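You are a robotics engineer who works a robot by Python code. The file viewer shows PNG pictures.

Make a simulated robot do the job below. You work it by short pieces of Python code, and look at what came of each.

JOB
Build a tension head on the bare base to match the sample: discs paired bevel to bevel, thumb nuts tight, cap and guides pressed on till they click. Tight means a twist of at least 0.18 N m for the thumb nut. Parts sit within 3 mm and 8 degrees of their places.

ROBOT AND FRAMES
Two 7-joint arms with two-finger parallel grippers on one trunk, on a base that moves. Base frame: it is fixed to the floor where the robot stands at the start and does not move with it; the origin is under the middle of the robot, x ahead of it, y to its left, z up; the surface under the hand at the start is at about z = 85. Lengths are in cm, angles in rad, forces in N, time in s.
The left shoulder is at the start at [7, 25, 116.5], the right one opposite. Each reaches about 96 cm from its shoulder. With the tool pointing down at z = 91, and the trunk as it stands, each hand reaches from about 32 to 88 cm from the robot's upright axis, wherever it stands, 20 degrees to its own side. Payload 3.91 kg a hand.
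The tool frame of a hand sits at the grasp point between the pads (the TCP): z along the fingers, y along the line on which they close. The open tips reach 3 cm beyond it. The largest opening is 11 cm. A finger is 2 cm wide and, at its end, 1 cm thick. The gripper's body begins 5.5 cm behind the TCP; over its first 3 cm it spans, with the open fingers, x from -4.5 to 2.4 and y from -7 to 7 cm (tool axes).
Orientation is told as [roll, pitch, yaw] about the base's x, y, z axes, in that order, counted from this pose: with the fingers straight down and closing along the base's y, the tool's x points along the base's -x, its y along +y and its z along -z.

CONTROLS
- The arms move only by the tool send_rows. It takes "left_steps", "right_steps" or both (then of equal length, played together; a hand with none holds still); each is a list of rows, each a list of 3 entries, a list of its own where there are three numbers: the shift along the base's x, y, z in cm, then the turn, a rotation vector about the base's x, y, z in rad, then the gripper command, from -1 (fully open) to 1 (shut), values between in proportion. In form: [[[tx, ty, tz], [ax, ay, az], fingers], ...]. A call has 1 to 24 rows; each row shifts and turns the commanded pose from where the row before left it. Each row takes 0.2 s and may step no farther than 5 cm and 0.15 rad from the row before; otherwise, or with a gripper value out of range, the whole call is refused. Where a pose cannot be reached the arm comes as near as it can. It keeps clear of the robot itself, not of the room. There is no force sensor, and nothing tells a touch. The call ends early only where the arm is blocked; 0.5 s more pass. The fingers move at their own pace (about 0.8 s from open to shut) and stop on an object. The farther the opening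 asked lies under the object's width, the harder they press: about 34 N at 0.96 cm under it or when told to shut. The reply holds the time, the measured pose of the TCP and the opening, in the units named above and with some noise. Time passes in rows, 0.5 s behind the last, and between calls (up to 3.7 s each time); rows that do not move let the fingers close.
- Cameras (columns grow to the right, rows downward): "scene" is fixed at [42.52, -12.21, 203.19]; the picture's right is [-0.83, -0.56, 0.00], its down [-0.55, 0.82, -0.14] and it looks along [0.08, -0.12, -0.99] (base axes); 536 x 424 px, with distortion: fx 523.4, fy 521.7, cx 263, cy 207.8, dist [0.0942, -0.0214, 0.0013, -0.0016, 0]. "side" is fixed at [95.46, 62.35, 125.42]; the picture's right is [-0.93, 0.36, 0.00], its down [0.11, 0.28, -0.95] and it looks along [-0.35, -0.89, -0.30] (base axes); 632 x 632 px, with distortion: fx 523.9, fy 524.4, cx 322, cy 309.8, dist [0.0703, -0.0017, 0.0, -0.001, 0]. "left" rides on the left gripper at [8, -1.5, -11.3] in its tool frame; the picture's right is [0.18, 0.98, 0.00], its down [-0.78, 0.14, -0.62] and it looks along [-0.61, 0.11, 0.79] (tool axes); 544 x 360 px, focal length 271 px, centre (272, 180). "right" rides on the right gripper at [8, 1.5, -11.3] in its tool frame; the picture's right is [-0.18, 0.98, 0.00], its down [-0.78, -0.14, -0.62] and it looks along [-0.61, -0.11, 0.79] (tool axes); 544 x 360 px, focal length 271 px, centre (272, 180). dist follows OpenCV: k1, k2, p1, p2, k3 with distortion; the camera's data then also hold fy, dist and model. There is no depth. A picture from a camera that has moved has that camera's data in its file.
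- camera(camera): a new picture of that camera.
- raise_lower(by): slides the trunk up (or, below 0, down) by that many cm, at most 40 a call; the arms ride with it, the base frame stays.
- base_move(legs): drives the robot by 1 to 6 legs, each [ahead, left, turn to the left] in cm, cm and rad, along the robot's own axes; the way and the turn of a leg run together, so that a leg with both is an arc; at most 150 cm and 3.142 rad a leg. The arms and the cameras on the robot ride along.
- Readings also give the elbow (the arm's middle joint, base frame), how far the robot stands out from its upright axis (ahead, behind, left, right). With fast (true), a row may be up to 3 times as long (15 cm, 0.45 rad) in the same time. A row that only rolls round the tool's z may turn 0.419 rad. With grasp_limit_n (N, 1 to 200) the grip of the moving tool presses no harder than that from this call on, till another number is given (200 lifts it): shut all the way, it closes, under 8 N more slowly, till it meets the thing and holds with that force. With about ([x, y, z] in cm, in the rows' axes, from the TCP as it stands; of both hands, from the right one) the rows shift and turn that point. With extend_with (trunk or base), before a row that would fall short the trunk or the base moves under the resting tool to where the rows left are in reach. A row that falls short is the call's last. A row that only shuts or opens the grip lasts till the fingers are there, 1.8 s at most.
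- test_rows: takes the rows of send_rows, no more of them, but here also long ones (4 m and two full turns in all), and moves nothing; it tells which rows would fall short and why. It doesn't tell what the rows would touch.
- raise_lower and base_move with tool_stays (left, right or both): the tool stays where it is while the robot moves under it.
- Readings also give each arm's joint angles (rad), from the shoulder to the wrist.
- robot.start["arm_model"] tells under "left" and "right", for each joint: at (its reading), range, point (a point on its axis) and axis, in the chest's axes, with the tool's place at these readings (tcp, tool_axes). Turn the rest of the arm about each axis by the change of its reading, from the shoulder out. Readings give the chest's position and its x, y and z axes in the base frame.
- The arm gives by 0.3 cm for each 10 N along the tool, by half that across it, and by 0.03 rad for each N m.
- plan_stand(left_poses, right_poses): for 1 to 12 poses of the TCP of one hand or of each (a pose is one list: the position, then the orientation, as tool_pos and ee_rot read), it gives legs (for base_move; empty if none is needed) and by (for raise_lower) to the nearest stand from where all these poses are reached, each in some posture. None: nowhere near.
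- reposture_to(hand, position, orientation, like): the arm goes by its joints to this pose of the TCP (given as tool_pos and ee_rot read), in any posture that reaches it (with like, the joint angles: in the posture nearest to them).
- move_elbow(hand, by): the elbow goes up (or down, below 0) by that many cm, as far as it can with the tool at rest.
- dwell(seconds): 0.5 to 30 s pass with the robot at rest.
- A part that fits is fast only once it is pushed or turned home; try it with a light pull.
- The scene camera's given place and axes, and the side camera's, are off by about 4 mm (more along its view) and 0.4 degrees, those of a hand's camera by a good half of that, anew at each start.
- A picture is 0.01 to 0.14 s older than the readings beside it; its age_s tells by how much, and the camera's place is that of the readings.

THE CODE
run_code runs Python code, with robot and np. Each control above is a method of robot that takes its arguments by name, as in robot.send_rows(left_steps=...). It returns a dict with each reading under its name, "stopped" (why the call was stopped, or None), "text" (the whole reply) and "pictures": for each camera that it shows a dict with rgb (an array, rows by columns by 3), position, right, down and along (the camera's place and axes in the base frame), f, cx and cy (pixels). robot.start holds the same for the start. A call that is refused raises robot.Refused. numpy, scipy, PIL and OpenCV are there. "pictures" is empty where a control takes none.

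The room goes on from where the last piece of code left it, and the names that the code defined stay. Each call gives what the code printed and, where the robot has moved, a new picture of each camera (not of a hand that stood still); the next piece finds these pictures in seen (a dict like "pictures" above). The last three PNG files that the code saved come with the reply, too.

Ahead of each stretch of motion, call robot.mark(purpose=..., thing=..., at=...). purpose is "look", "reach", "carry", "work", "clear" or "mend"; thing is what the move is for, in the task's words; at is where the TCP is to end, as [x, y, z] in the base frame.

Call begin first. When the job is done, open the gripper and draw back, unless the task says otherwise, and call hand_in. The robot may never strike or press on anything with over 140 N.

Request:
begin()

```text
The code runs in /workdir/runs/start0.
clock: 0.0
left_tool_pos: [61.25, 13.7, 123.14]
left_ee_rot: [-0.001, 0.001, 0.002]
left_width: 11.0
left_joint angles: [1.85, 0.478, -1.311, 1.433, -1.363, 1.981, -2.11]
left_elbow: [41.9, 42.06, 127.02]
right_tool_pos: [38.69, -31.97, 121.94]
right_ee_rot: [0.001, 0.001, 0.0]
right_width: 10.99
right_joint angles: [-0.093, 2.197, 0.564, 2.147, -0.82, 1.546, -2.361]
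right_elbow: [10.8, -56.77, 140.9]
trunk travel left (down, up): [-60.0, 34.0]
robot x, y, heading: [0.17, 0.39, 0.003]
stands out: [66.8, 29.0, 49.7, 65.6]
chest position: [0.39, -0.13, 116.44]
chest axes: [[1.0, 0.0, -0.0033], [0.0, 1.0, 0.0007], [0.0033, -0.0007, 1.0]]
at 0 s; pictures: scene, right, left, side
```

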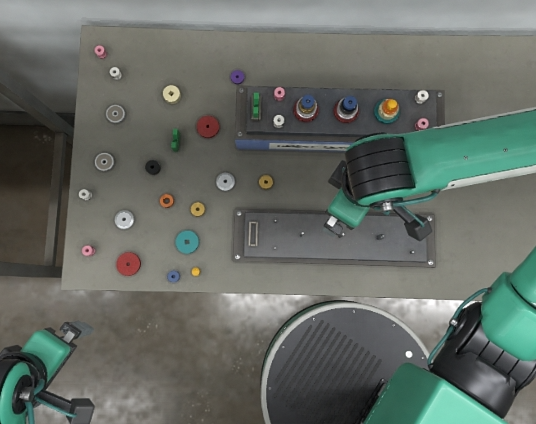

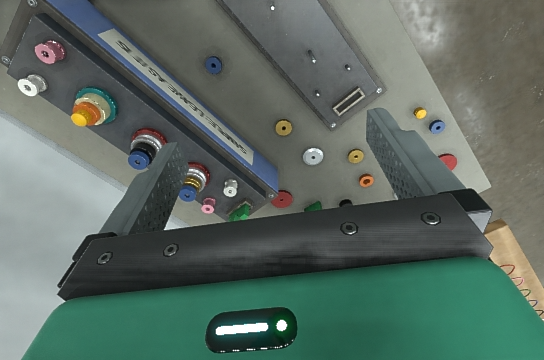

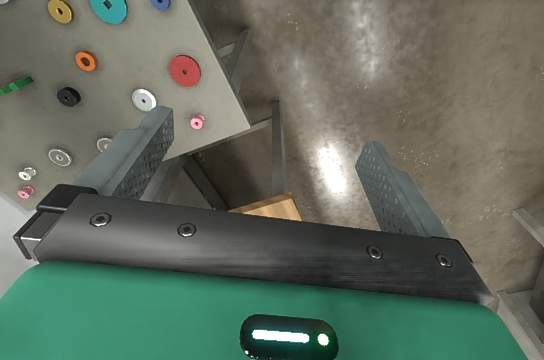

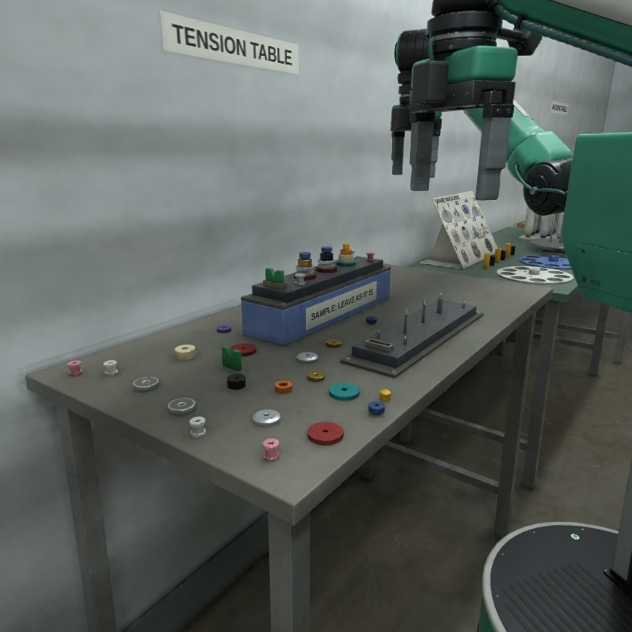

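```python
import numpy as np, cv2, os
from PIL import Image
print(robot.start.keys())
P=robot.start['pictures']
for k,v in P.items():
    print(k,{a:(b if a!='rgb' else b.shape) for a,b in v.items()})
print(robot.start['arm_model'])
def crop(p,box,s,name):
    rgb=p['rgb'] if isinstance(p,dict) else p
    x0,y0,x1,y1=box
    im=Image.fromarray(np.asarray(rgb).astype(np.uint8)).crop(box).resize((int((x1-x0)*s),int((y1-y0)*s)),Image.BICUBIC)
    im.save(name)
crop(P['scene'],(60,20,300,300),4.5,'a.png')
crop(P['side'],(230,220,420,350),7,'b.png')
crop(P['right'],(0,0,290,240),4.5,'c.png')
print(os.getcwd())
```

```text
dict_keys(['stopped', 'text', 'clock', 'left_tool_pos', 'left_ee_rot', 'left_width', 'left_joint angles', 'left_elbow', 'right_tool_pos', 'right_ee_rot', 'right_width', 'right_joint angles', 'right_elbow', 'trunk travel left (down, up)', 'robot x, y, heading', 'stands out', 'chest position', 'chest axes', 'pictures', 'arm_model'])
scene {'position': array([ 42.52, -12.21, 203.19]), 'right': array([-0.8285, -0.56  ,  0.    ]), 'down': array([-0.5544,  0.8202, -0.1413]), 'along': array([ 0.0791, -0.1171, -0.99  ]), 'f': 523.4, 'cx': 263.0, 'cy': 207.8, 'fy': 521.7, 'dist': array([ 0.0942, -0.0214,  0.0013, -0.0016,  0.    ]), 'model': 'radial', 'age_s': 0.061, 'rgb': (424, 536, 3)}
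right {'position': array([ 30.61, -30.43, 133.25]), 'right': array([1.758e-01, 9.845e-01, 3.000e-04]), 'down': array([ 0.7768, -0.1389,  0.6142]), 'along': array([ 0.6046, -0.1078, -0.7891]), 'f': 270.9, 'cx': 272.0, 'cy': 180.0, 'age_s': 0.032, 'rgb': (360, 544, 3)}
left {'position': array([ 53.28,  12.15, 134.33]), 'right': array([-0.1791,  0.9838,  0.0011]), 'down': array([0.776 , 0.1406, 0.6149]), 'along': array([ 0.6047,  0.111 , -0.7886]), 'f': 270.9, 'cx': 272.0, 'cy': 180.0, 'age_s': 0.04, 'rgb': (360, 544, 3)}
side {'position': array([ 95.46,  62.35, 125.42]), 'right': array([-0.9311,  0.3647,  0.    ]), 'down': array([ 0.1105,  0.2821, -0.953 ]), 'along': array([-0.3476, -0.8874, -0.3029]), 'f': 523.9, 'cx': 322.0, 'cy': 309.8, 'fy': 524.4, 'dist': array([ 0.0703, -0.0017,  0.    , -0.001 ,  0.    ]), 'model': 'radial', 'age_s': 0.054, 'rgb': (632, 632, 3)}
{'left': {'at': [1.85022, 0.4777, -1.31144, 1.43239, -1.3624, 1.98025, -2.10993], 'range': [[-1.15192, 2.96706], [-0.40143, 2.56563], [-2.56563, 2.56563], [0.03491, 2.51327], [-2.86234, 2.86234], [-2.00713, 2.00713], [-3.00197, 3.00197]], 'point': [[6.61, 17.53, 0.04], [6.61, 25.09, 0.04], [16.85, 30.6, 3.01], [41.44, 41.76, 10.68], [48.59, 33.6, 15.82], [60.4, 13.81, 25.92], [60.43, 13.81, 20.42]], 'axis': [[0.0, -1.0, 0.0007], [-0.279, 0.0007, 0.9603], [-0.8528, -0.4599, -0.2474], [0.3829, -0.2284, -0.8951], [-0.4694, 0.7864, -0.4015], [0.8576, 0.5142, 0.0045], [-0.0057, 0.0008, 1.0]], 'slides': [False, False, False, False, False, False, False], 'tcp': [60.5, 13.8, 6.92], 'tool_axes': [[-1.0, -0.001, -0.0057], [-0.001, 1.0, -0.0008], [0.0057, -0.0008, -1.0]]}, 'right': {'at': [-0.09268, 2.19789, 0.56392, 2.14641, -0.82083, 1.54706, -2.36143], 'range': [[-1.15192, 2.96706], [-0.40143, 2.56563], [-2.56563, 2.56563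], [0.03491, 2.51327], [-2.86234, 2.86234], [-2.00713, 2.00713], [-3.00197, 3.00197]], 'point': [[6.61, -17.35, 0.07], [6.61, -24.91, 0.07], [7.24, -34.63, 7.09], [10.47, -56.66, 24.19], [19.92, -49.34, 25.31], [37.79, -31.63, 24.8], [37.82, -31.63, 19.3]], 'axis': [[0.0, -1.0, 0.0007], [-0.996, 0.0001, 0.0893], [0.0524, -0.8093, 0.5851], [-0.4713, 0.4965, 0.729], [0.7101, 0.7038, -0.0203], [-0.704, 0.7101, -0.0039], [0.0052, -0.0003, -1.0]], 'slides': [False, False, False, False, False, False, False], 'tcp': [37.89, -31.64, 5.8], 'tool_axes': [[-1.0, -0.0009, -0.0052], [-0.0009, 1.0, -0.0003], [0.0052, -0.0003, -1.0]]}}
/workdir/runs/start0
at 0 s; pictures: a.png, b.png, c.png
```

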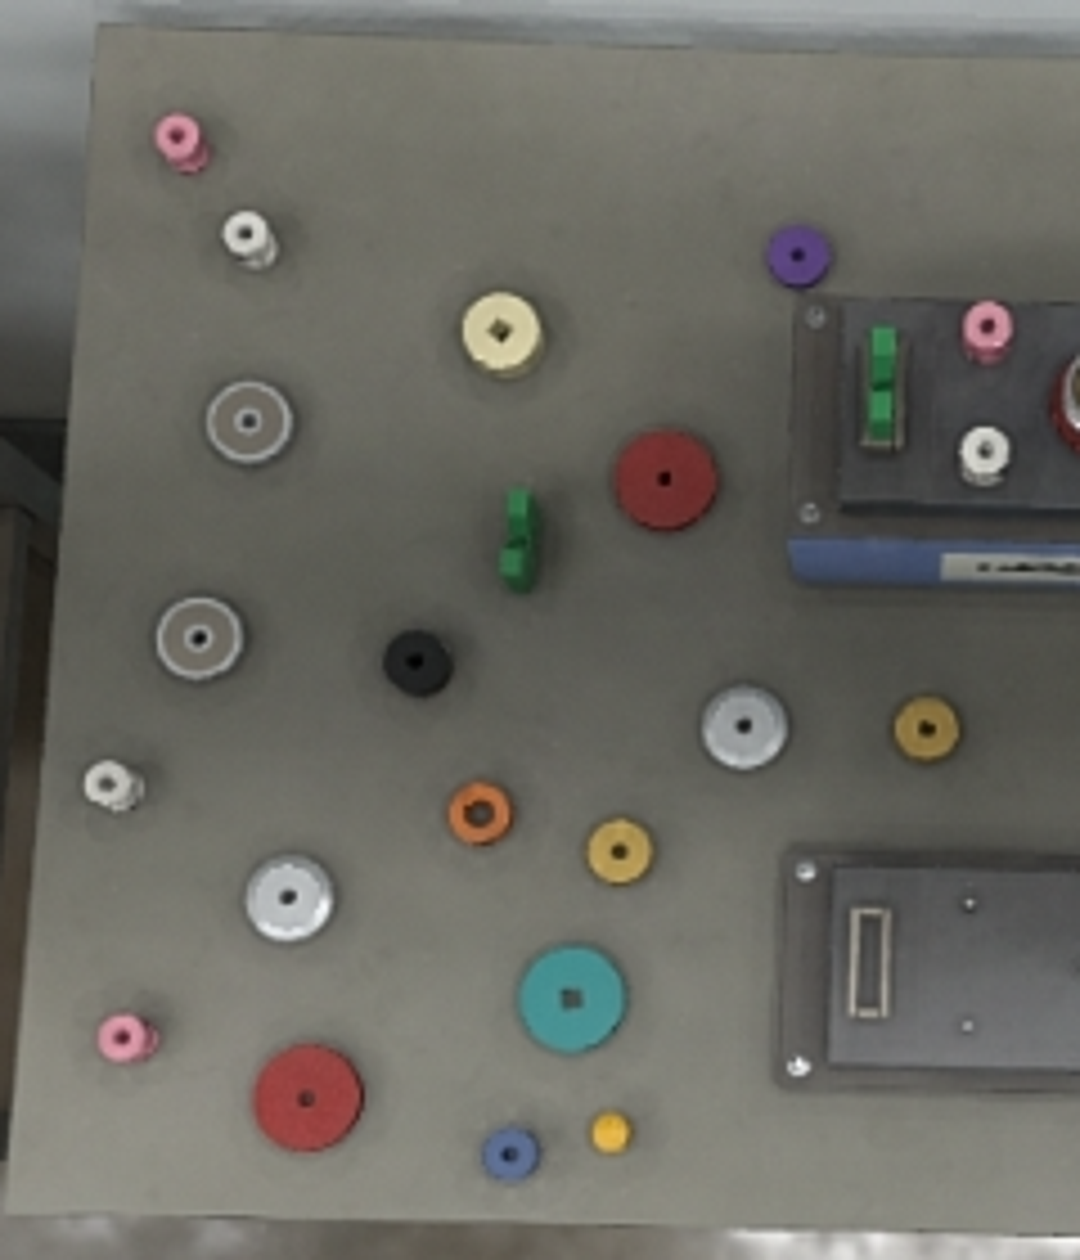

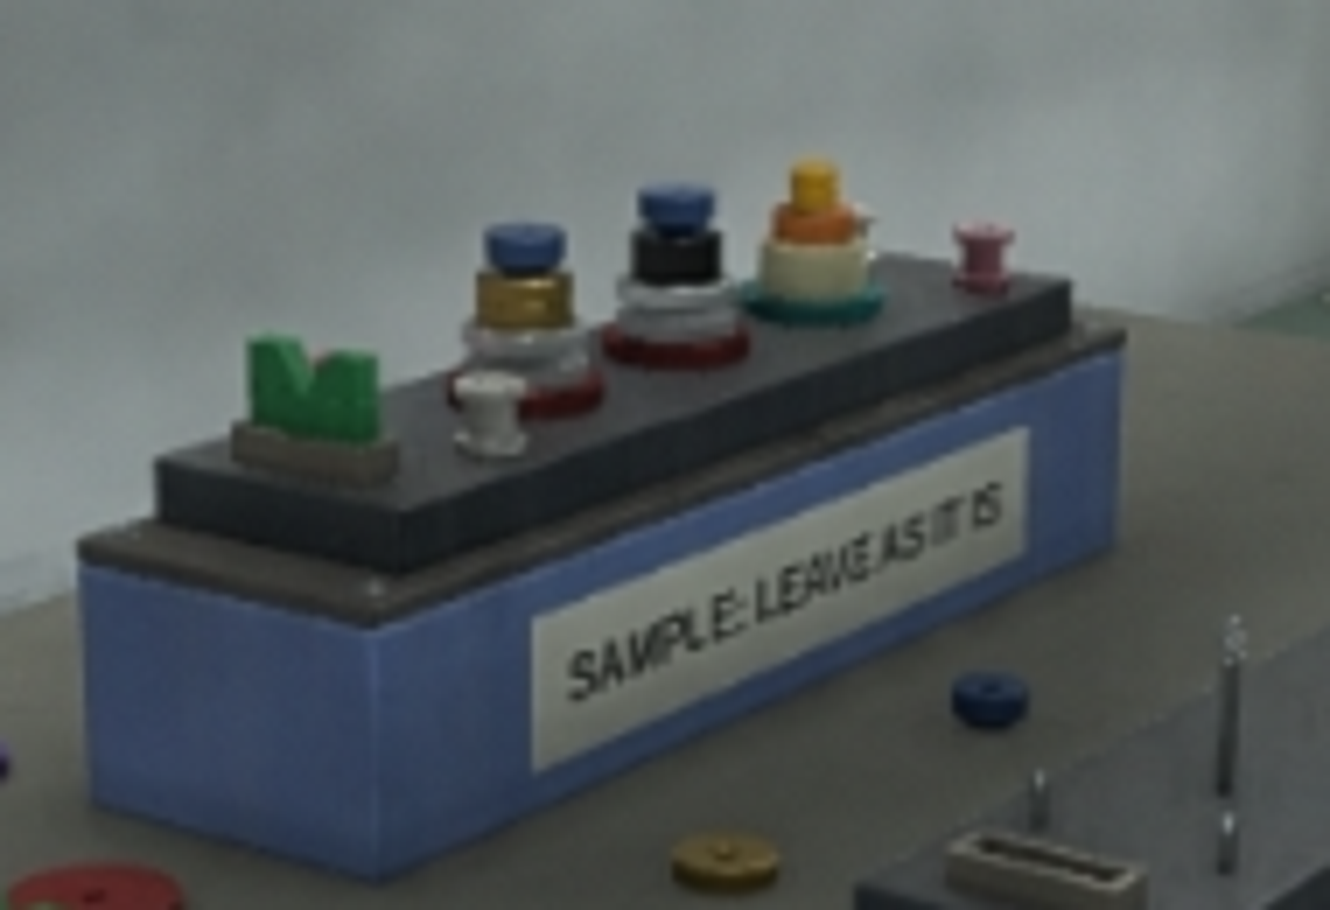

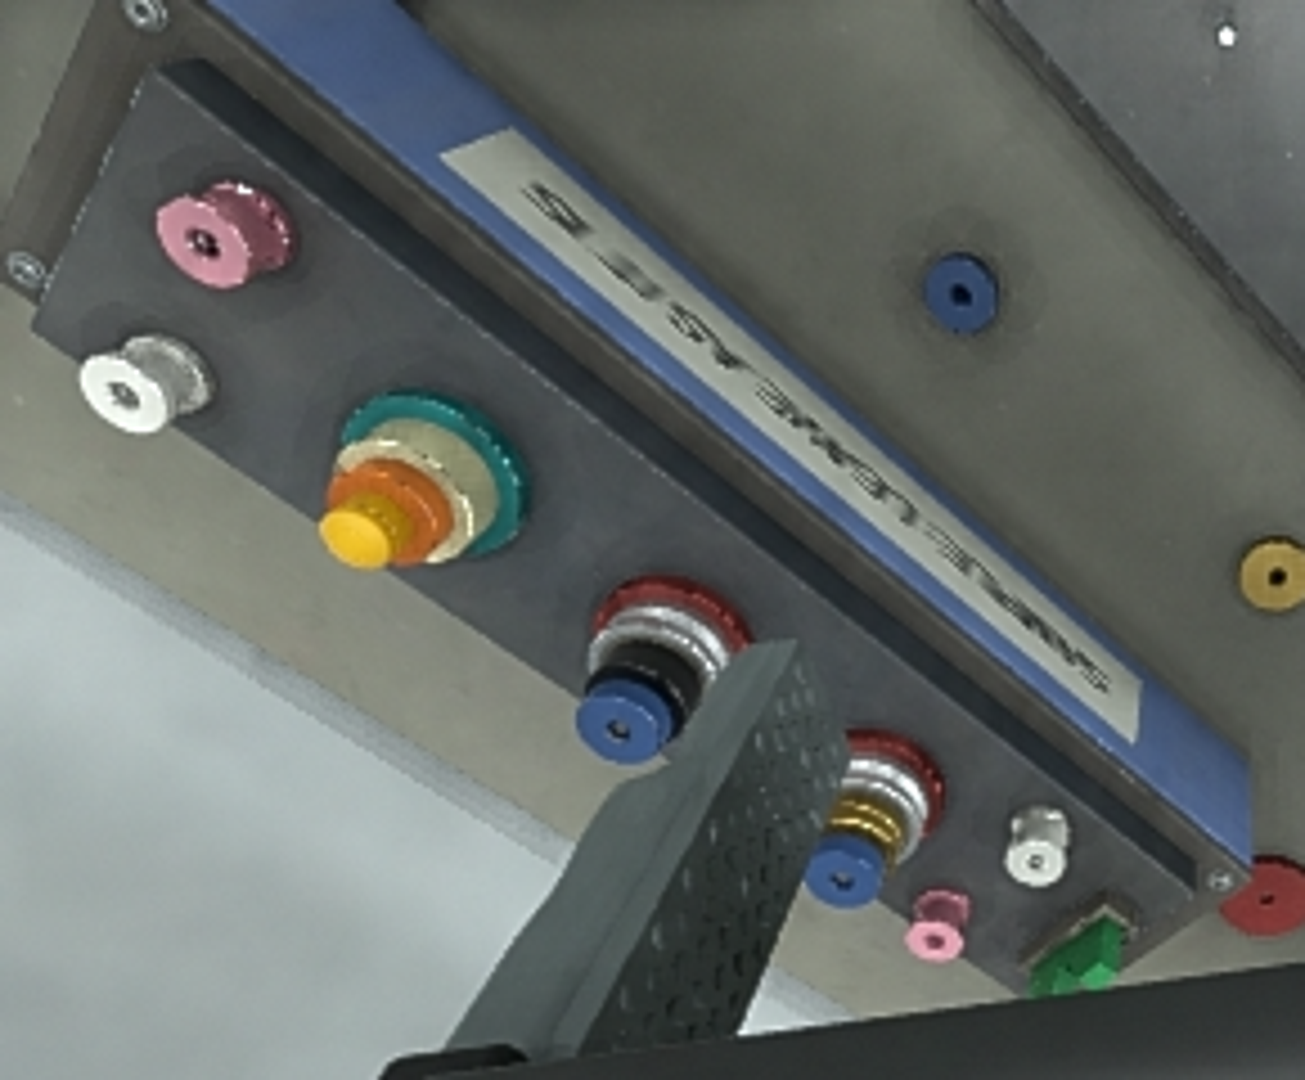

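```python
def avg(cam,n=8):
    ims=[];p=None
    for i in range(n):
        r=robot.camera(camera=cam); p=r['pictures'][cam]; ims.append(p['rgb'].astype(float))
    q=dict(p); q['rgb']=np.mean(ims,0); return q
A={c:avg(c,10) for c in ['scene','side','right','left']}
def crop(p,box,s,name,gamma=1.0,grid=0):
    rgb=p['rgb'] if isinstance(p,dict) else p
    x0,y0,x1,y1=box
    a=np.asarray(rgb,dtype=np.float32)[y0:y1,x0:x1]
    a=cv2.resize(a,None,fx=s,fy=s,interpolation=cv2.INTER_LANCZOS4)
    a=255*(np.clip(a,0,255)/255)**gamma
    a=np.ascontiguousarray(a.astype(np.uint8))
    if grid:
        for x in range((x0//grid+1)*grid,x1,grid):
            X=int((x-x0+0.5)*s); cv2.line(a,(X,0),(X,8),(255,255,0),1); cv2.putText(a,str(x),(X-12,20),0,0.4,(255,255,0),1)
        for y in range((y0//grid+1)*grid,y1,grid):
            Y=int((y-y0+0.5)*s); cv2.line(a,(0,Y),(8,Y),(255,255,0),1); cv2.putText(a,str(y),(10,Y+4),0,0.4,(255,255,0),1)
    Image.fromarray(a).save(name)
crop(A['side'],(255,235,385,300),10,'a.png',0.7,10)
crop(A['side'],(330,280,490,385),8,'b.png',0.7,10)
crop(A['side'],(55,315,405,470),4,'c.png',0.8,20)
print(robot.camera(camera='scene')['clock'] if 'clock' in robot.camera(camera='scene') else robot.camera(camera='scene').keys())
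```

```text
dict_keys(['stopped', 'text', 'taken', 'pictures'])
at 0 s; pictures: a.png, b.png, c.png
```

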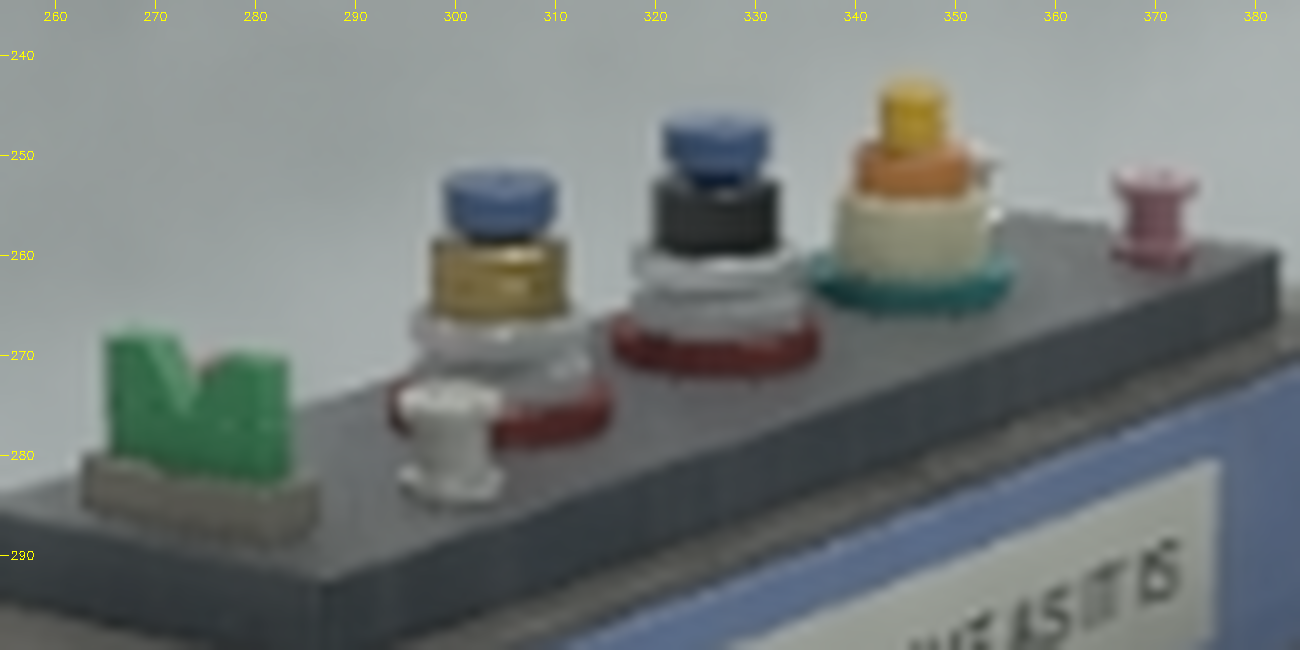

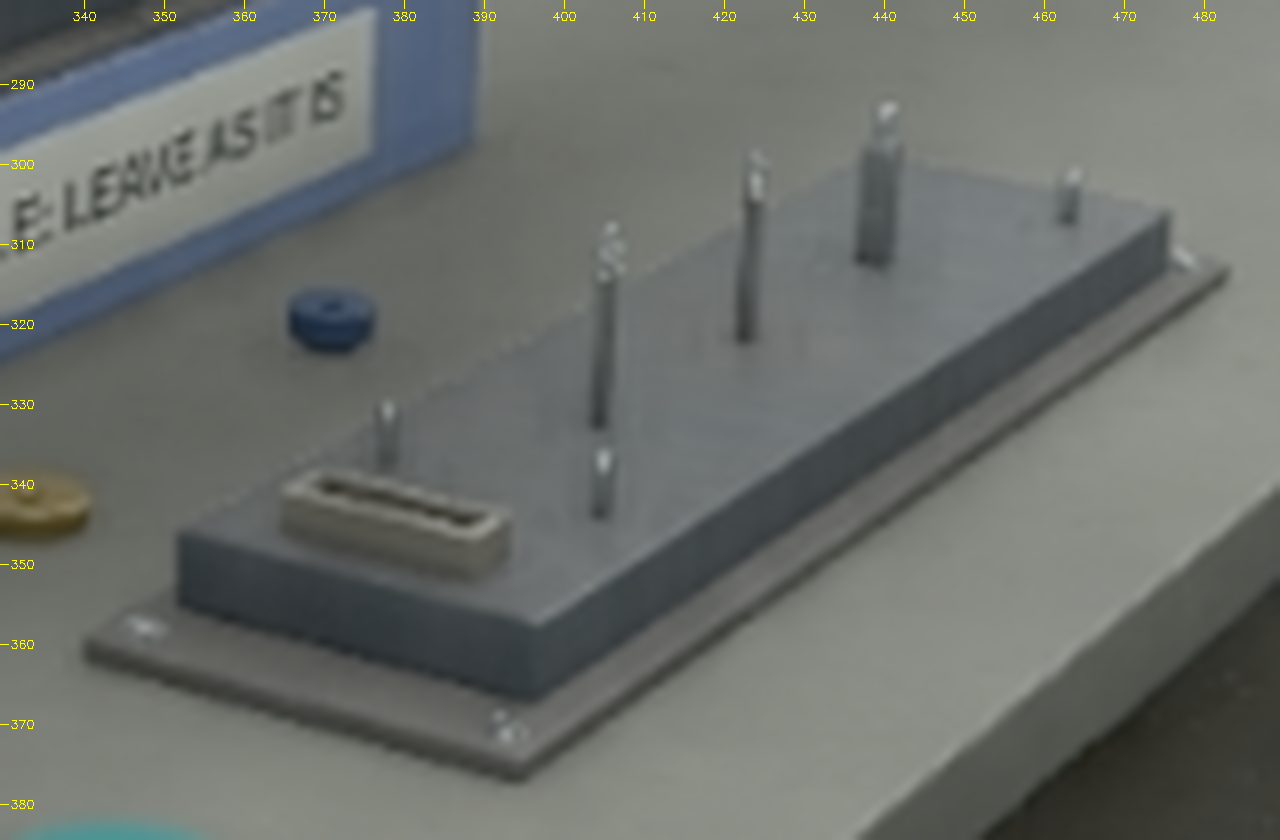

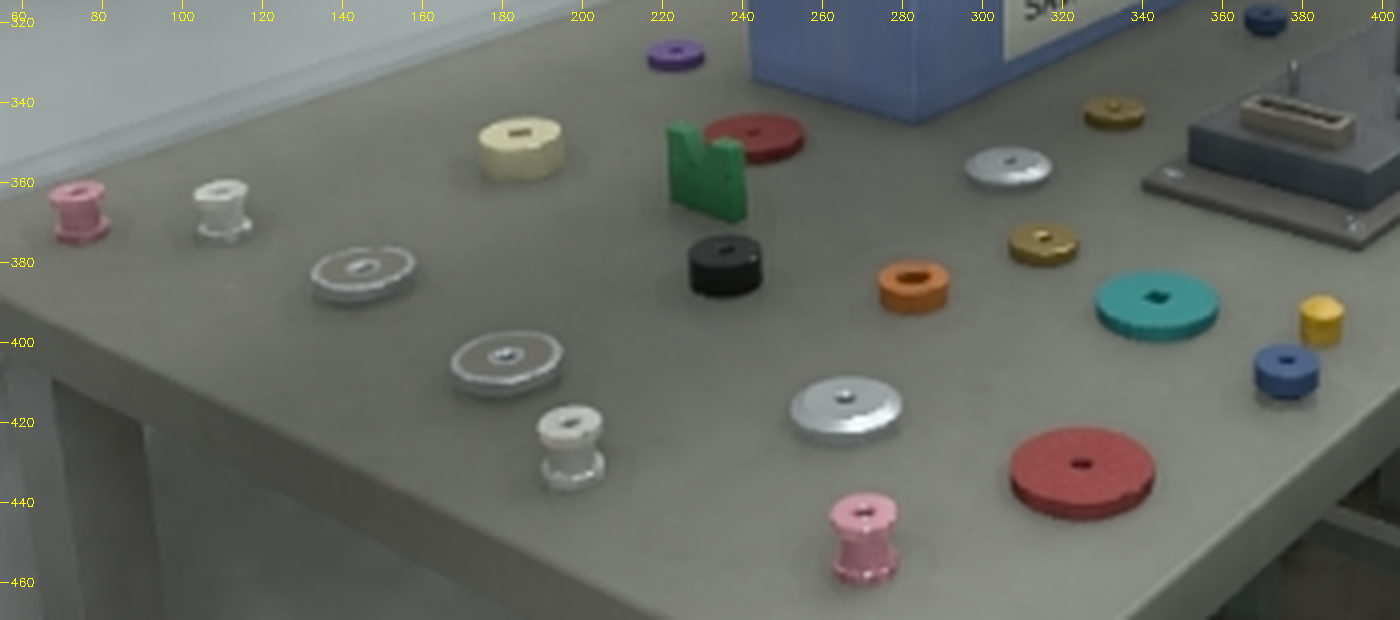

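```python
def K(p): return np.array([[p['f'],0,p['cx']],[0,p.get('fy',p['f']),p['cy']],[0,0,1.]])
def Rc(p): 
    R=np.array([p['right'],p['down'],p['along']],float); u,s,vt=np.linalg.svd(R); return u@vt
def ray(p,uv):
    d=p.get('dist',None)
    n=cv2.undistortPoints(np.array([[uv]],float),K(p),None if d is None else np.array(d,float))[0,0]
    v=Rc(p).T@np.array([n[0],n[1],1.]); return v/np.linalg.norm(v)
def proj(p,X):
    X=np.atleast_2d(np.array(X,float)); c=(X-np.array(p['position']))@Rc(p).T
    d=p.get('dist',None)
    uv,_=cv2.projectPoints(c,np.zeros(3),np.zeros(3),K(p),None if d is None else np.array(d,float))
    return uv[:,0,:].squeeze()
def onz(p,uv,z):
    v=ray(p,uv); o=np.array(p['position']); return o+v*(z-o[2])/v[2]
def tri(obs):
    M=np.zeros((3,3));b=np.zeros(3)
    for p,uv in obs:
        v=ray(p,uv);Q=np.eye(3)-np.outer(v,v);M+=Q;b+=Q@np.array(p['position'])
    X=np.linalg.solve(M,b)
    return X,[np.round(proj(p,X)-np.array(uv),1) for p,uv in obs]
crop(A['scene'],(225,195,445,275),6,'a.png',0.7,10)
crop(A['scene'],(225,60,455,160),6,'b.png',0.7,10)
crop(A['right'],(195,0,475,225),5,'c.png',0.7,10)
```

```text
at 0 s; pictures: a.png, b.png, c.png
```

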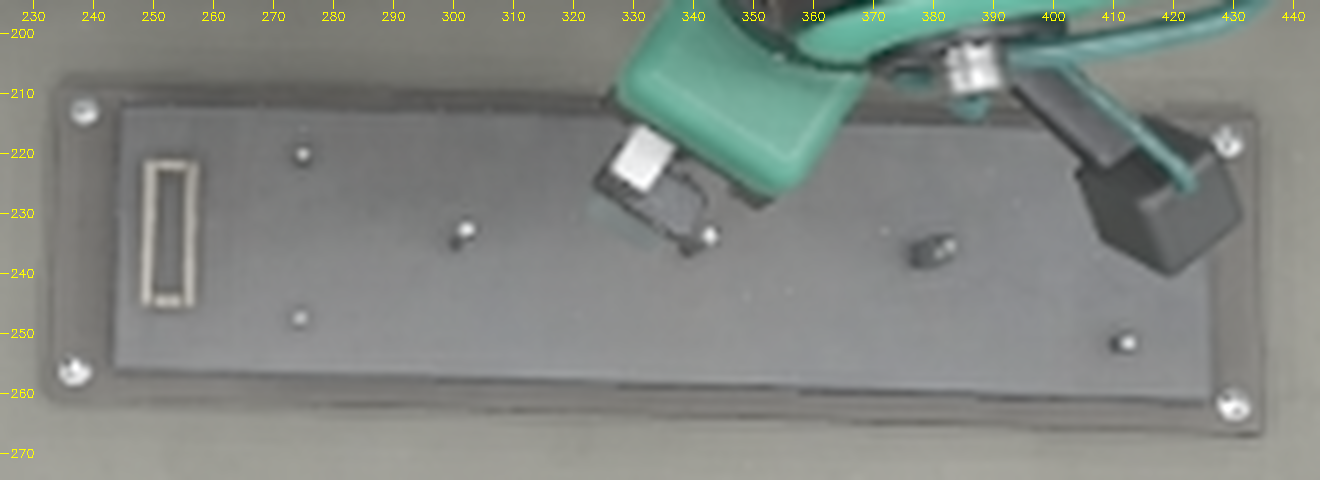

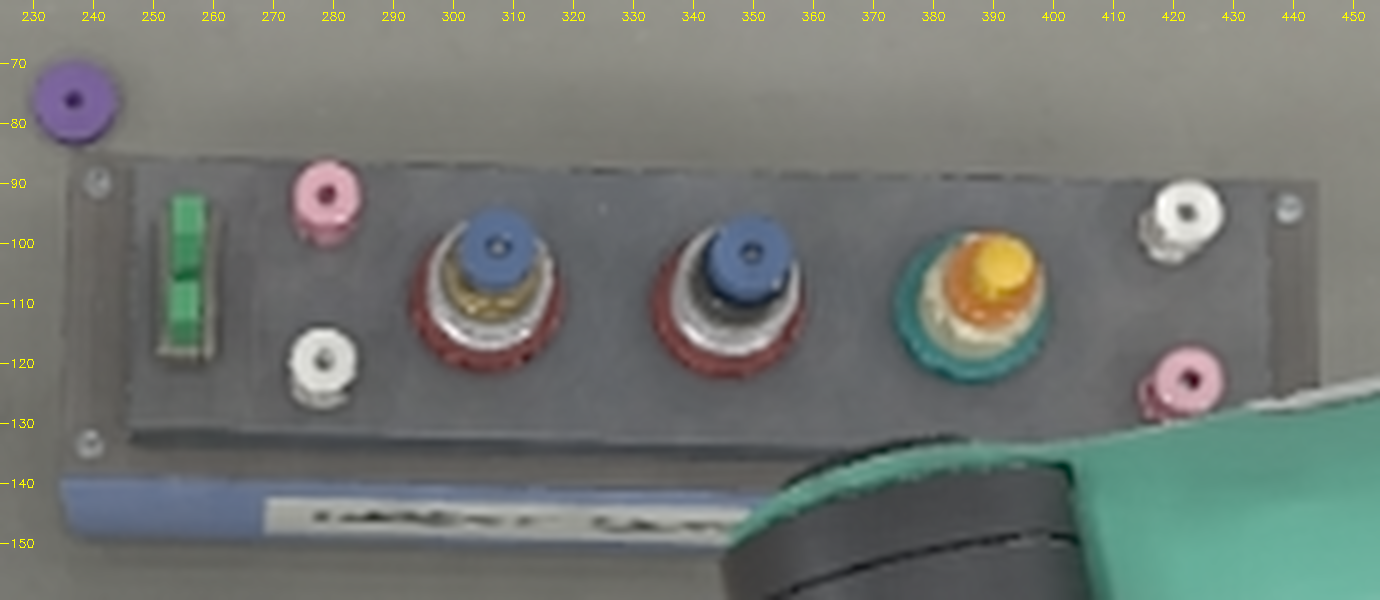

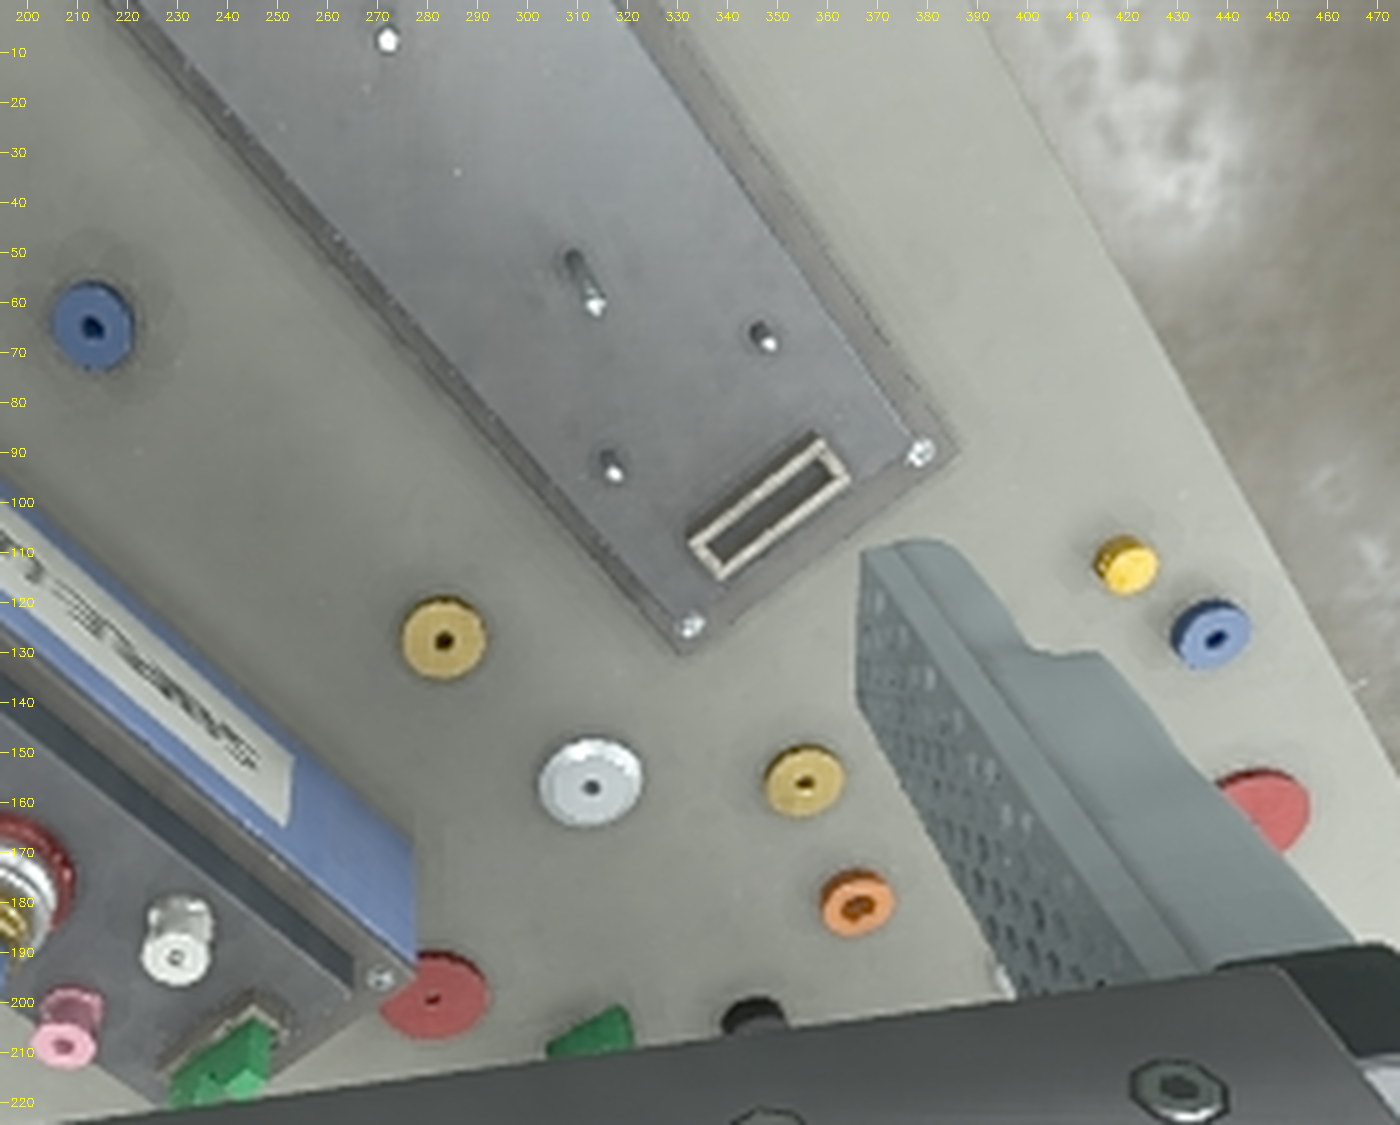

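```python
crop(A['left'],(0,0,260,205),5,'a.png',0.8,10)
crop(A['scene'],(70,35,280,170),6,'b.png',0.8,10)
crop(A['scene'],(70,150,280,290),6,'c.png',0.8,10)
```

```text
at 0 s; pictures: a.png, b.png, c.png
```

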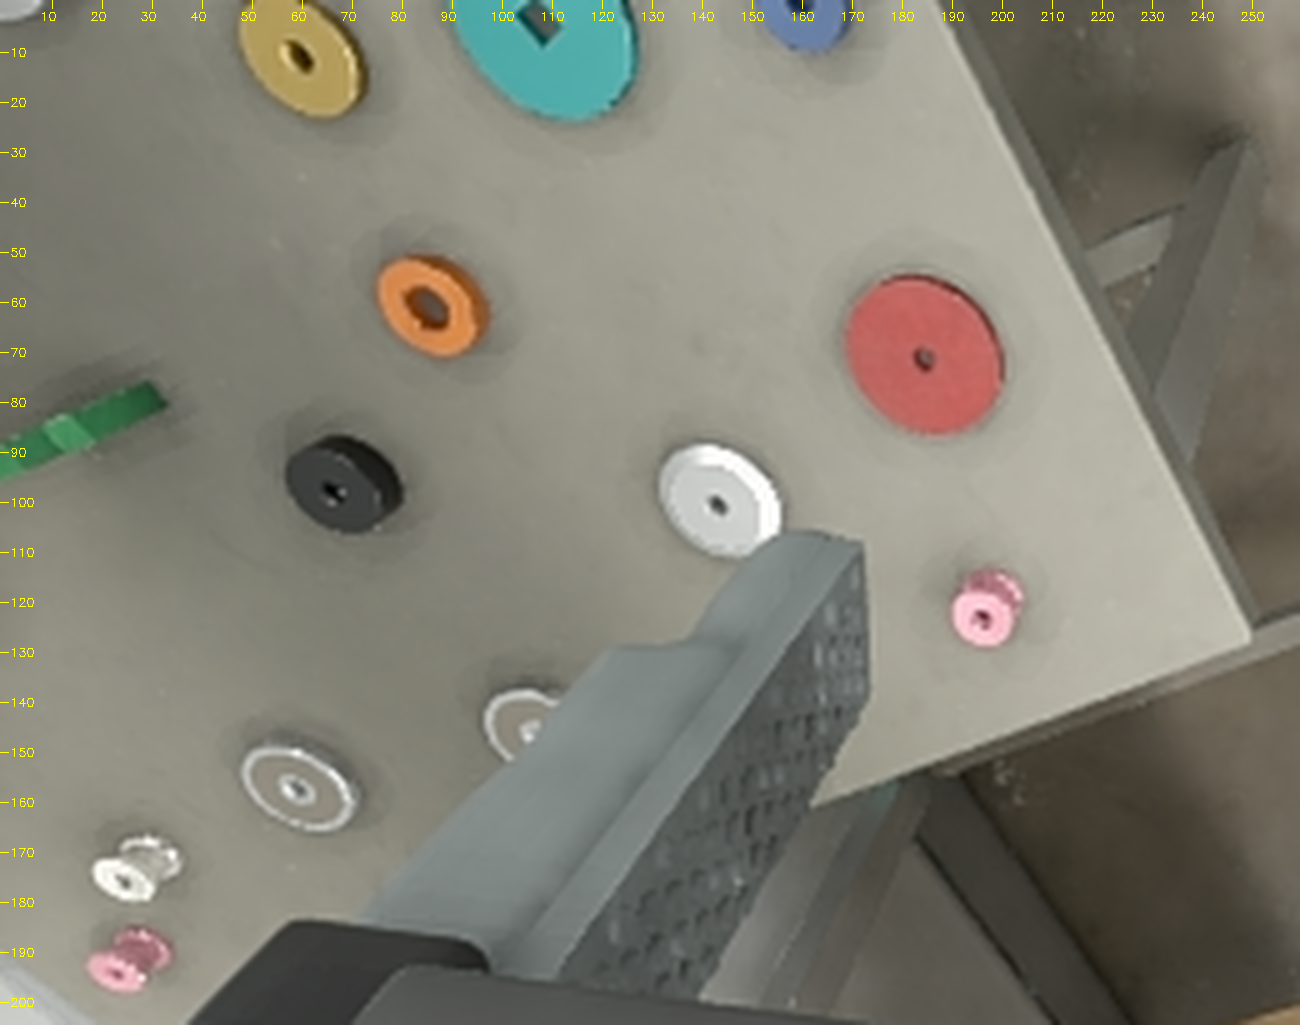

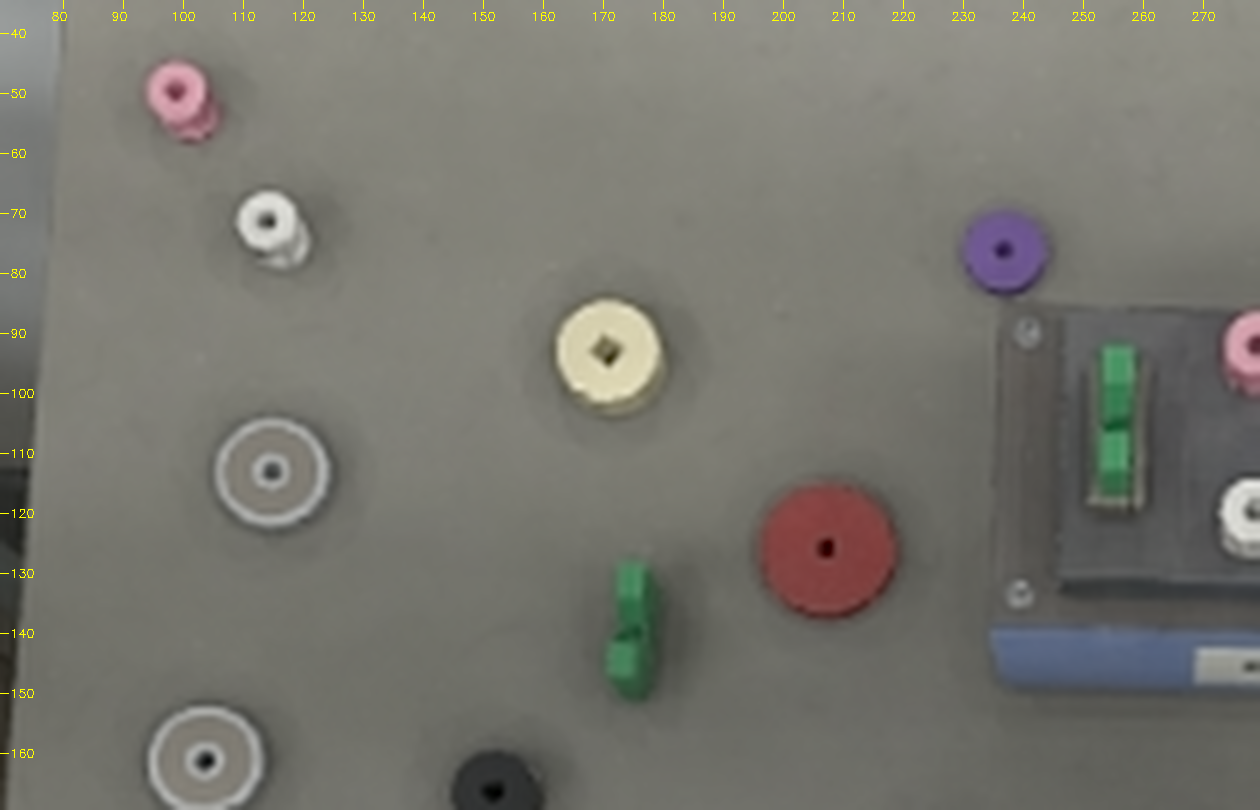

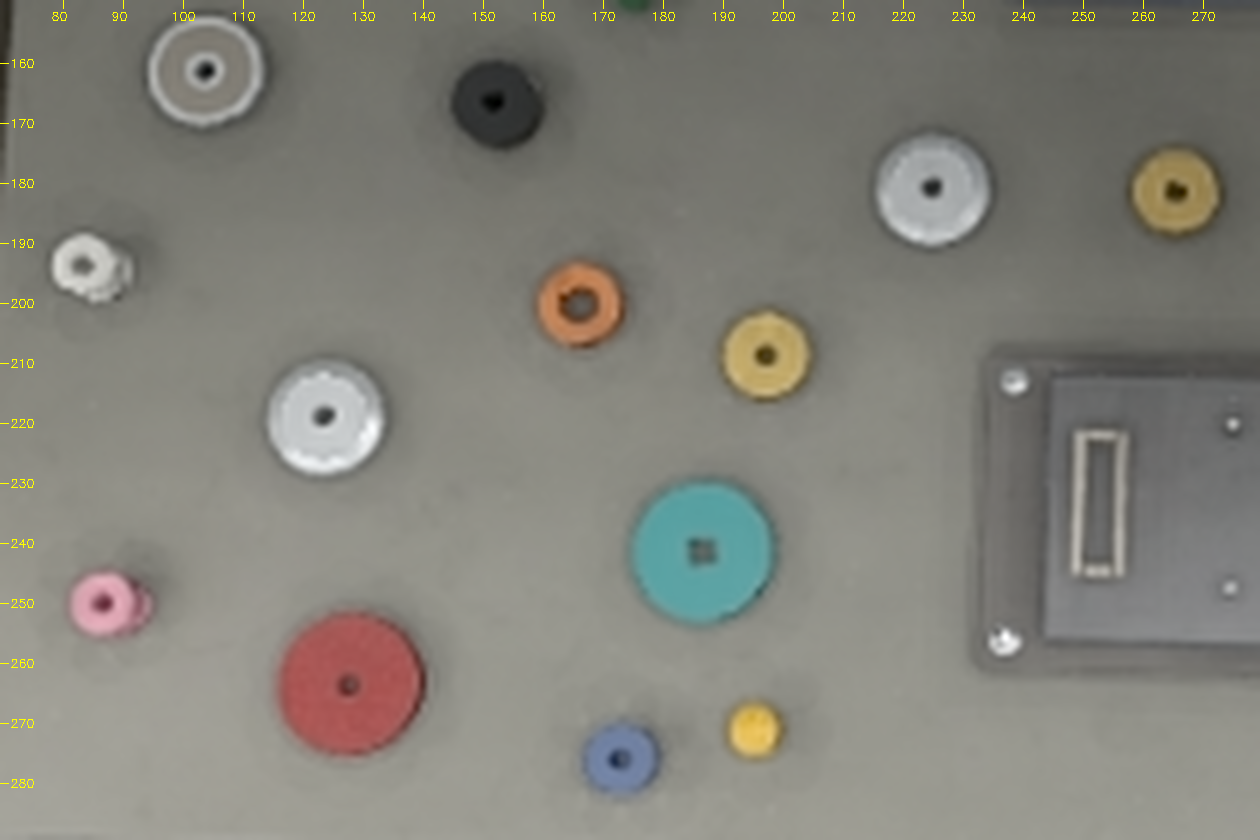

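```python
from scipy.optimize import least_squares
from scipy.spatial.transform import Rotation as Rot
def cv(x0,y0,s,d): return {k:(x0+v[0]/s-0.5,y0+v[1]/s-0.5) for k,v in d.items()}
O={'scene':{},'side':{},'right':{},'left':{}}
O['scene'].update(cv(70,35,6,dict(pinkF=(175,91),whiteF=(267,220),cream=(607,351),purple=(1003,250),discD1=(272,472),red2=(826,548),discD2=(205,760))))
O['scene'].update(cv(70,150,6,dict(black=(493,101),discU2=(932,187),brass2=(1176,191),whiteN=(82,265),orange=(579,304),brass1=(766,355),discU1=(324,415),teal=(702,551),pinkN=(103,603),red1=(349,684),nut1=(620,759),cap=(754,729),scrFL=(1014,381),scrNL=(1004,641))))
O['scene'].update(cv(225,195,6,dict(pinFL=(303,153),pinNL=(300,317),p1=(467,229),p2=(710,235),p3=(949,245),pinNR=(1128,342),scrNR=(1234,405),cNL=(114,367),cFL=(122,107),cNR=(1208,401),sFL=(146,160),sFR=(198,161),sNL=(142,305),sNR=(194,307))))
O['scene'].update(cv(225,60,6,dict(Sn1=(498,247),Sn2=(752,253),Scap=(1004,262),SpNR=(1191,379),SwNL=(324,360),SpFL=(327,194),SwFR=(1187,212))))
O['side'].update(cv(55,315,4,dict(pinkF=(79,190),whiteF=(222,190),cream=(520,132),purple=(676,50),discD1=(363,266),red2=(754,132),discD2=(506,356),black=(726,249),discU2=(1010,160),brass2=(1114,107),whiteN=(570,423),orange=(914,277),brass1=(1044,237),discU1=(846,398),teal=(1157,297),pinkN=(864,512),red1=(1082,464),nut1=(1287,360),cap=(1321,305))))
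O['side'].update(cv(330,280,8,dict(nut2=(332,304),scrFL=(145,626),scrNL=(506,730),pinFL=(388,404),pinNL=(604,452),p1=(612,228),p2=(758,152),p3=(888,103),pinNR=(1074,172),cNL=(537,622),cFL=(178,534),cNR=(1170,212),scrNR=(1184,258),sFL=(282,489),sNL=(477,534),sNR=(511,514),sFR=(316,470),p1b=(599,428),p2b=(745,341),p3b=(874,262),pinNLb=(600,517))))
O['side'].update(cv(255,235,10,dict(Sn1=(501,180),Sn2=(717,122),Scap=(914,88),SpNR=(1156,178),SwNL=(452,392))))
O['right'].update(cv(195,0,5,dict(nut2=(93,327),brass2=(444,640),discU2=(592,787),brass1=(805,782),orange=(858,907),red2=(433,999),cap=(1131,569),nut1=(1216,639),scrFL=(692,626),scrNL=(921,452),pinFL=(615,472),pinNL=(769,343),p1=(596,305),p2=(388,41),p1b=(573,260),sFL=(721,581),sFR=(687,543),sNL=(851,479),sNR=(819,440),SwNL=(176,957),SpFL=(64,1046))))
O['right'].update(cv(0,0,4.5,dict(Sn1=(843,880),Sn2=(619,729),Scap=(357,539),SpNR=(203,242),SwFR=(124,393))))
O['left'].update(cv(0,0,5,dict(brass1=(300,56),orange=(427,308),black=(334,491),discU1=(717,505),red1=(924,358),pinkN=(982,619),discD1=(296,789),whiteF=(124,881),pinkF=(116,973))))
names=sorted({k for c in O for k in O[c] if sum(k in O[d] for d in O)>=2})
cams=list(O)
def adj(p,d):
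    q=dict(p);R=Rot.from_rotvec(d[3:]).as_matrix()
    q['position']=np.array(p['position'])+d[:3]
    for k in ['right','down','along']: q[k]=R@np.array(p[k])
    return q
X0=np.array([tri([(A[c],O[c][k]) for c in O if k in O[c]])[0] for k in names])
def res(x):
    r=[];X=x[24:].reshape(-1,3)
    for i,c in enumerate(cams):
        d=x[6*i:6*i+6];q=adj(A[c],d)
        idx=[j for j,k in enumerate(names) if k in O[c]]
        r+=list(((proj(q,X[idx])-np.array([O[c][names[j]] for j in idx]))/0.3).ravel())
        s=1 if i<2 else 0.6
        r+=list(d[:3]/(0.3*s))+list(d[3:]/(0.005*s))
    return np.array(r)
sol=least_squares(res,np.r_[np.zeros(24),X0.ravel()],loss='soft_l1')
print(np.round(sol.x[:24].reshape(4,6),4), np.sqrt(np.mean(sol.fun**2)))
W={k:sol.x[24:].reshape(-1,3)[j] for j,k in enumerate(names)}
CA={c:adj(A[c],sol.x[6*i:6*i+6]) for i,c in enumerate(cams)}
for k in names: print(k,np.round(W[k],2),[ (c[:2],np.round(proj(CA[c],W[k])-O[c][k],1).tolist()) for c in O if k in O[c]])
```

```text
[[ 0.1092 -0.2163  0.05   -0.0071 -0.0005 -0.0011]
 [-0.2943 -0.0471 -0.1331  0.0017  0.0029 -0.0026]
 [-0.0446 -0.0075  0.1262  0.0006 -0.0031 -0.0023]
 [ 0.0921  0.1    -0.0856  0.0012 -0.0007  0.0033]] 0.3990806443236025
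Scap [ 41.25 -57.59 101.08] [('sc', [-0.0, 0.0]), ('si', [0.1, 0.1]), ('ri', [-0.0, 0.1])]
Sn1 [ 55.64 -48.43 101.54] [('sc', [-0.1, -0.0]), ('si', [-0.0, -0.1]), ('ri', [-0.0, -0.1])]
Sn2 [ 48.43 -53.04 101.52] [('sc', [0.1, -0.2]), ('si', [0.2, 0.1]), ('ri', [0.1, 0.0])]
SpFL [ 62.03 -47.89  98.21] [('sc', [0.0, -0.0]), ('ri', [0.1, -0.0])]
SpNR [ 33.68 -58.95  98.02] [('sc', [-0.1, -0.1]), ('si', [0.0, -0.0]), ('ri', [0.0, -0.1])]
SwFR [ 36.9  -63.95  98.08] [('sc', [0.2, 0.0]), ('ri', [0.1, 0.0])]
SwNL [ 58.79 -42.85  98.11] [('sc', [0.0, 0.1]), ('si', [-0.0, 0.0]), ('ri', [-0.1, 0.1])]
black [ 78.27 -20.87  86.41] [('sc', [0.1, 0.1]), ('si', [0.0, 0.1]), ('le', [-0.1, 0.1])]
brass1 [ 64.3  -18.68  85.57] [('sc', [0.1, 0.1]), ('si', [0.1, 0.1]), ('ri', [-0.0, 0.3]), ('le', [-0.0, 0.0])]
brass2 [ 55.06 -32.59  85.56] [('sc', [-0.1, 0.1]), ('si', [0.1, 0.0]), ('ri', [-0.1, 0.1])]
cFL [ 54.75 -23.86  87.62] [('sc', [-0.1, -0.3]), ('si', [0.2, 0.0])]
cNL [ 49.5  -15.68  87.75] [('sc', [-0.0, -0.0]), ('si', [0.0, 0.0])]
cNR [ 15.86 -37.03  87.68] [('sc', [-0.0, -0.1]), ('si', [0.1, 0.0])]
cap [56.49 -7.   86.23] [('sc', [0.2, 0.0]), ('si', [0.1, 0.1]), ('ri', [0.0, 0.5])]
cream [ 84.74 -37.46  86.64] [('sc', [-0.1, -0.1]), ('si', [0.1, 0.0])]
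discD1 [ 92.81 -26.5   85.7 ] [('sc', [-0.0, -0.3]), ('si', [0.1, -0.0]), ('le', [0.1, -0.0])]
discD2 [ 88.19 -15.85  85.67] [('sc', [-0.1, -0.1]), ('si', [0.1, 0.0])]
discU1 [76.64 -7.62 85.67] [('sc', [-0.0, 0.1]), ('si', [-0.0, 0.0]), ('le', [-0.0, 0.0])]
discU2 [ 62.79 -27.49  85.71] [('sc', [0.1, 0.2]), ('si', [-0.2, -0.0]), ('ri', [-0.0, -0.0])]
nut1 [59.98 -3.35 86.2 ] [('sc', [-0.0, 0.1]), ('si', [-0.0, -0.0]), ('ri', [-0.0, -0.0])]
nut2 [ 41.33 -42.27  86.15] [('si', [0.1, 0.0]), ('ri', [-0.0, 0.1])]
orange [ 71.19 -16.36  85.88] [('sc', [0.1, -0.0]), ('si', [-0.1, -0.1]), ('ri', [-0.0, 0.0]), ('le', [0.2, -0.0])]
p1 [ 41.64 -26.45  93.21] [('sc', [-0.1, 0.0]), ('si', [-0.3, -0.1]), ('ri', [0.0, -0.2])]
p1b [ 41.69 -26.5   87.76] [('si', [-0.3, -0.0]), ('ri', [0.1, -0.2])]
p2 [ 34.45 -31.07  93.19] [('sc', [-0.1, 0.0]), ('si', [-0.3, -0.0]), ('ri', [0.0, -0.1])]
p3 [ 27.25 -35.56  92.64] [('sc', [0.0, 0.1]), ('si', [-0.1, -0.0])]
pinFL [ 48.06 -25.92  89.41] [('sc', [0.0, 0.1]), ('si', [0.2, 0.1]), ('ri', [-0.1, 0.2])]
pinNL [ 44.8  -20.88  89.45] [('sc', [0.1, 0.1]), ('si', [0.1, 0.0]), ('ri', [-0.0, 0.2])]
pinNR [ 19.66 -36.85  89.4 ] [('sc', [0.0, 0.1]), ('si', [-0.1, -0.0])]
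pinkF [104.04 -36.54  87.04] [('sc', [0.1, 0.0]), ('si', [-0.0, -0.0]), ('le', [0.0, 0.1])]
pinkN [78.78  2.35 86.98] [('sc', [-0.2, -0.0]), ('si', [-0.0, -0.0]), ('le', [-0.0, -0.2])]
purple [ 74.7  -49.74  85.58] [('sc', [0.1, 0.1]), ('si', [-0.1, -0.0])]
red1 [ 6.994e+01 -4.000e-02  8.555e+01] [('sc', [0.0, -0.0]), ('si', [0.0, 0.0]), ('le', [-0.0, 0.1])]
red2 [ 73.54 -35.94  85.58] [('sc', [0.2, 0.1]), ('si', [-0.1, -0.0]), ('ri', [0.0, 0.1])]
sFL [ 52.73 -22.51  89.02] [('sc', [-0.1, 0.1]), ('si', [-0.1, -0.1]), ('ri', [-0.1, -0.1])]
sFR [ 51.18 -23.6   88.89] [('sc', [-0.2, -0.1]), ('si', [0.3, 0.0]), ('ri', [-0.1, 0.0])]
sNL [ 49.82 -18.1   89.06] [('sc', [0.2, -0.1]), ('si', [-0.1, 0.0]), ('ri', [0.1, -0.0])]
sNR [ 48.31 -19.16  88.97] [('sc', [-0.1, -0.5]), ('si', [0.0, -0.0]), ('ri', [0.1, -0.2])]
scrFL [ 56.03 -23.07  85.74] [('sc', [-0.1, -0.0]), ('si', [-0.1, -0.1]), ('ri', [-0.0, -0.2])]
scrNL [ 50.74 -14.76  85.64] [('sc', [0.0, 0.2]), ('si', [-0.1, -0.0]), ('ri', [-0.0, -0.0])]
scrNR [ 14.56 -37.82  85.84] [('sc', [-0.0, -0.1]), ('si', [0.1, 0.0])]
teal [ 62.03 -11.27  85.62] [('sc', [0.0, 0.0]), ('si', [-0.0, -0.0])]
whiteF [ 98.21 -34.28  87.  ] [('sc', [-0.1, 0.2]), ('si', [-0.1, 0.0]), ('le', [-0.1, -0.1])]
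whiteN [86.95 -7.3  86.94] [('sc', [-0.0, -0.0]), ('si', [0.0, 0.0])]
at 0 s; pictures: none, as the robot has not moved
```

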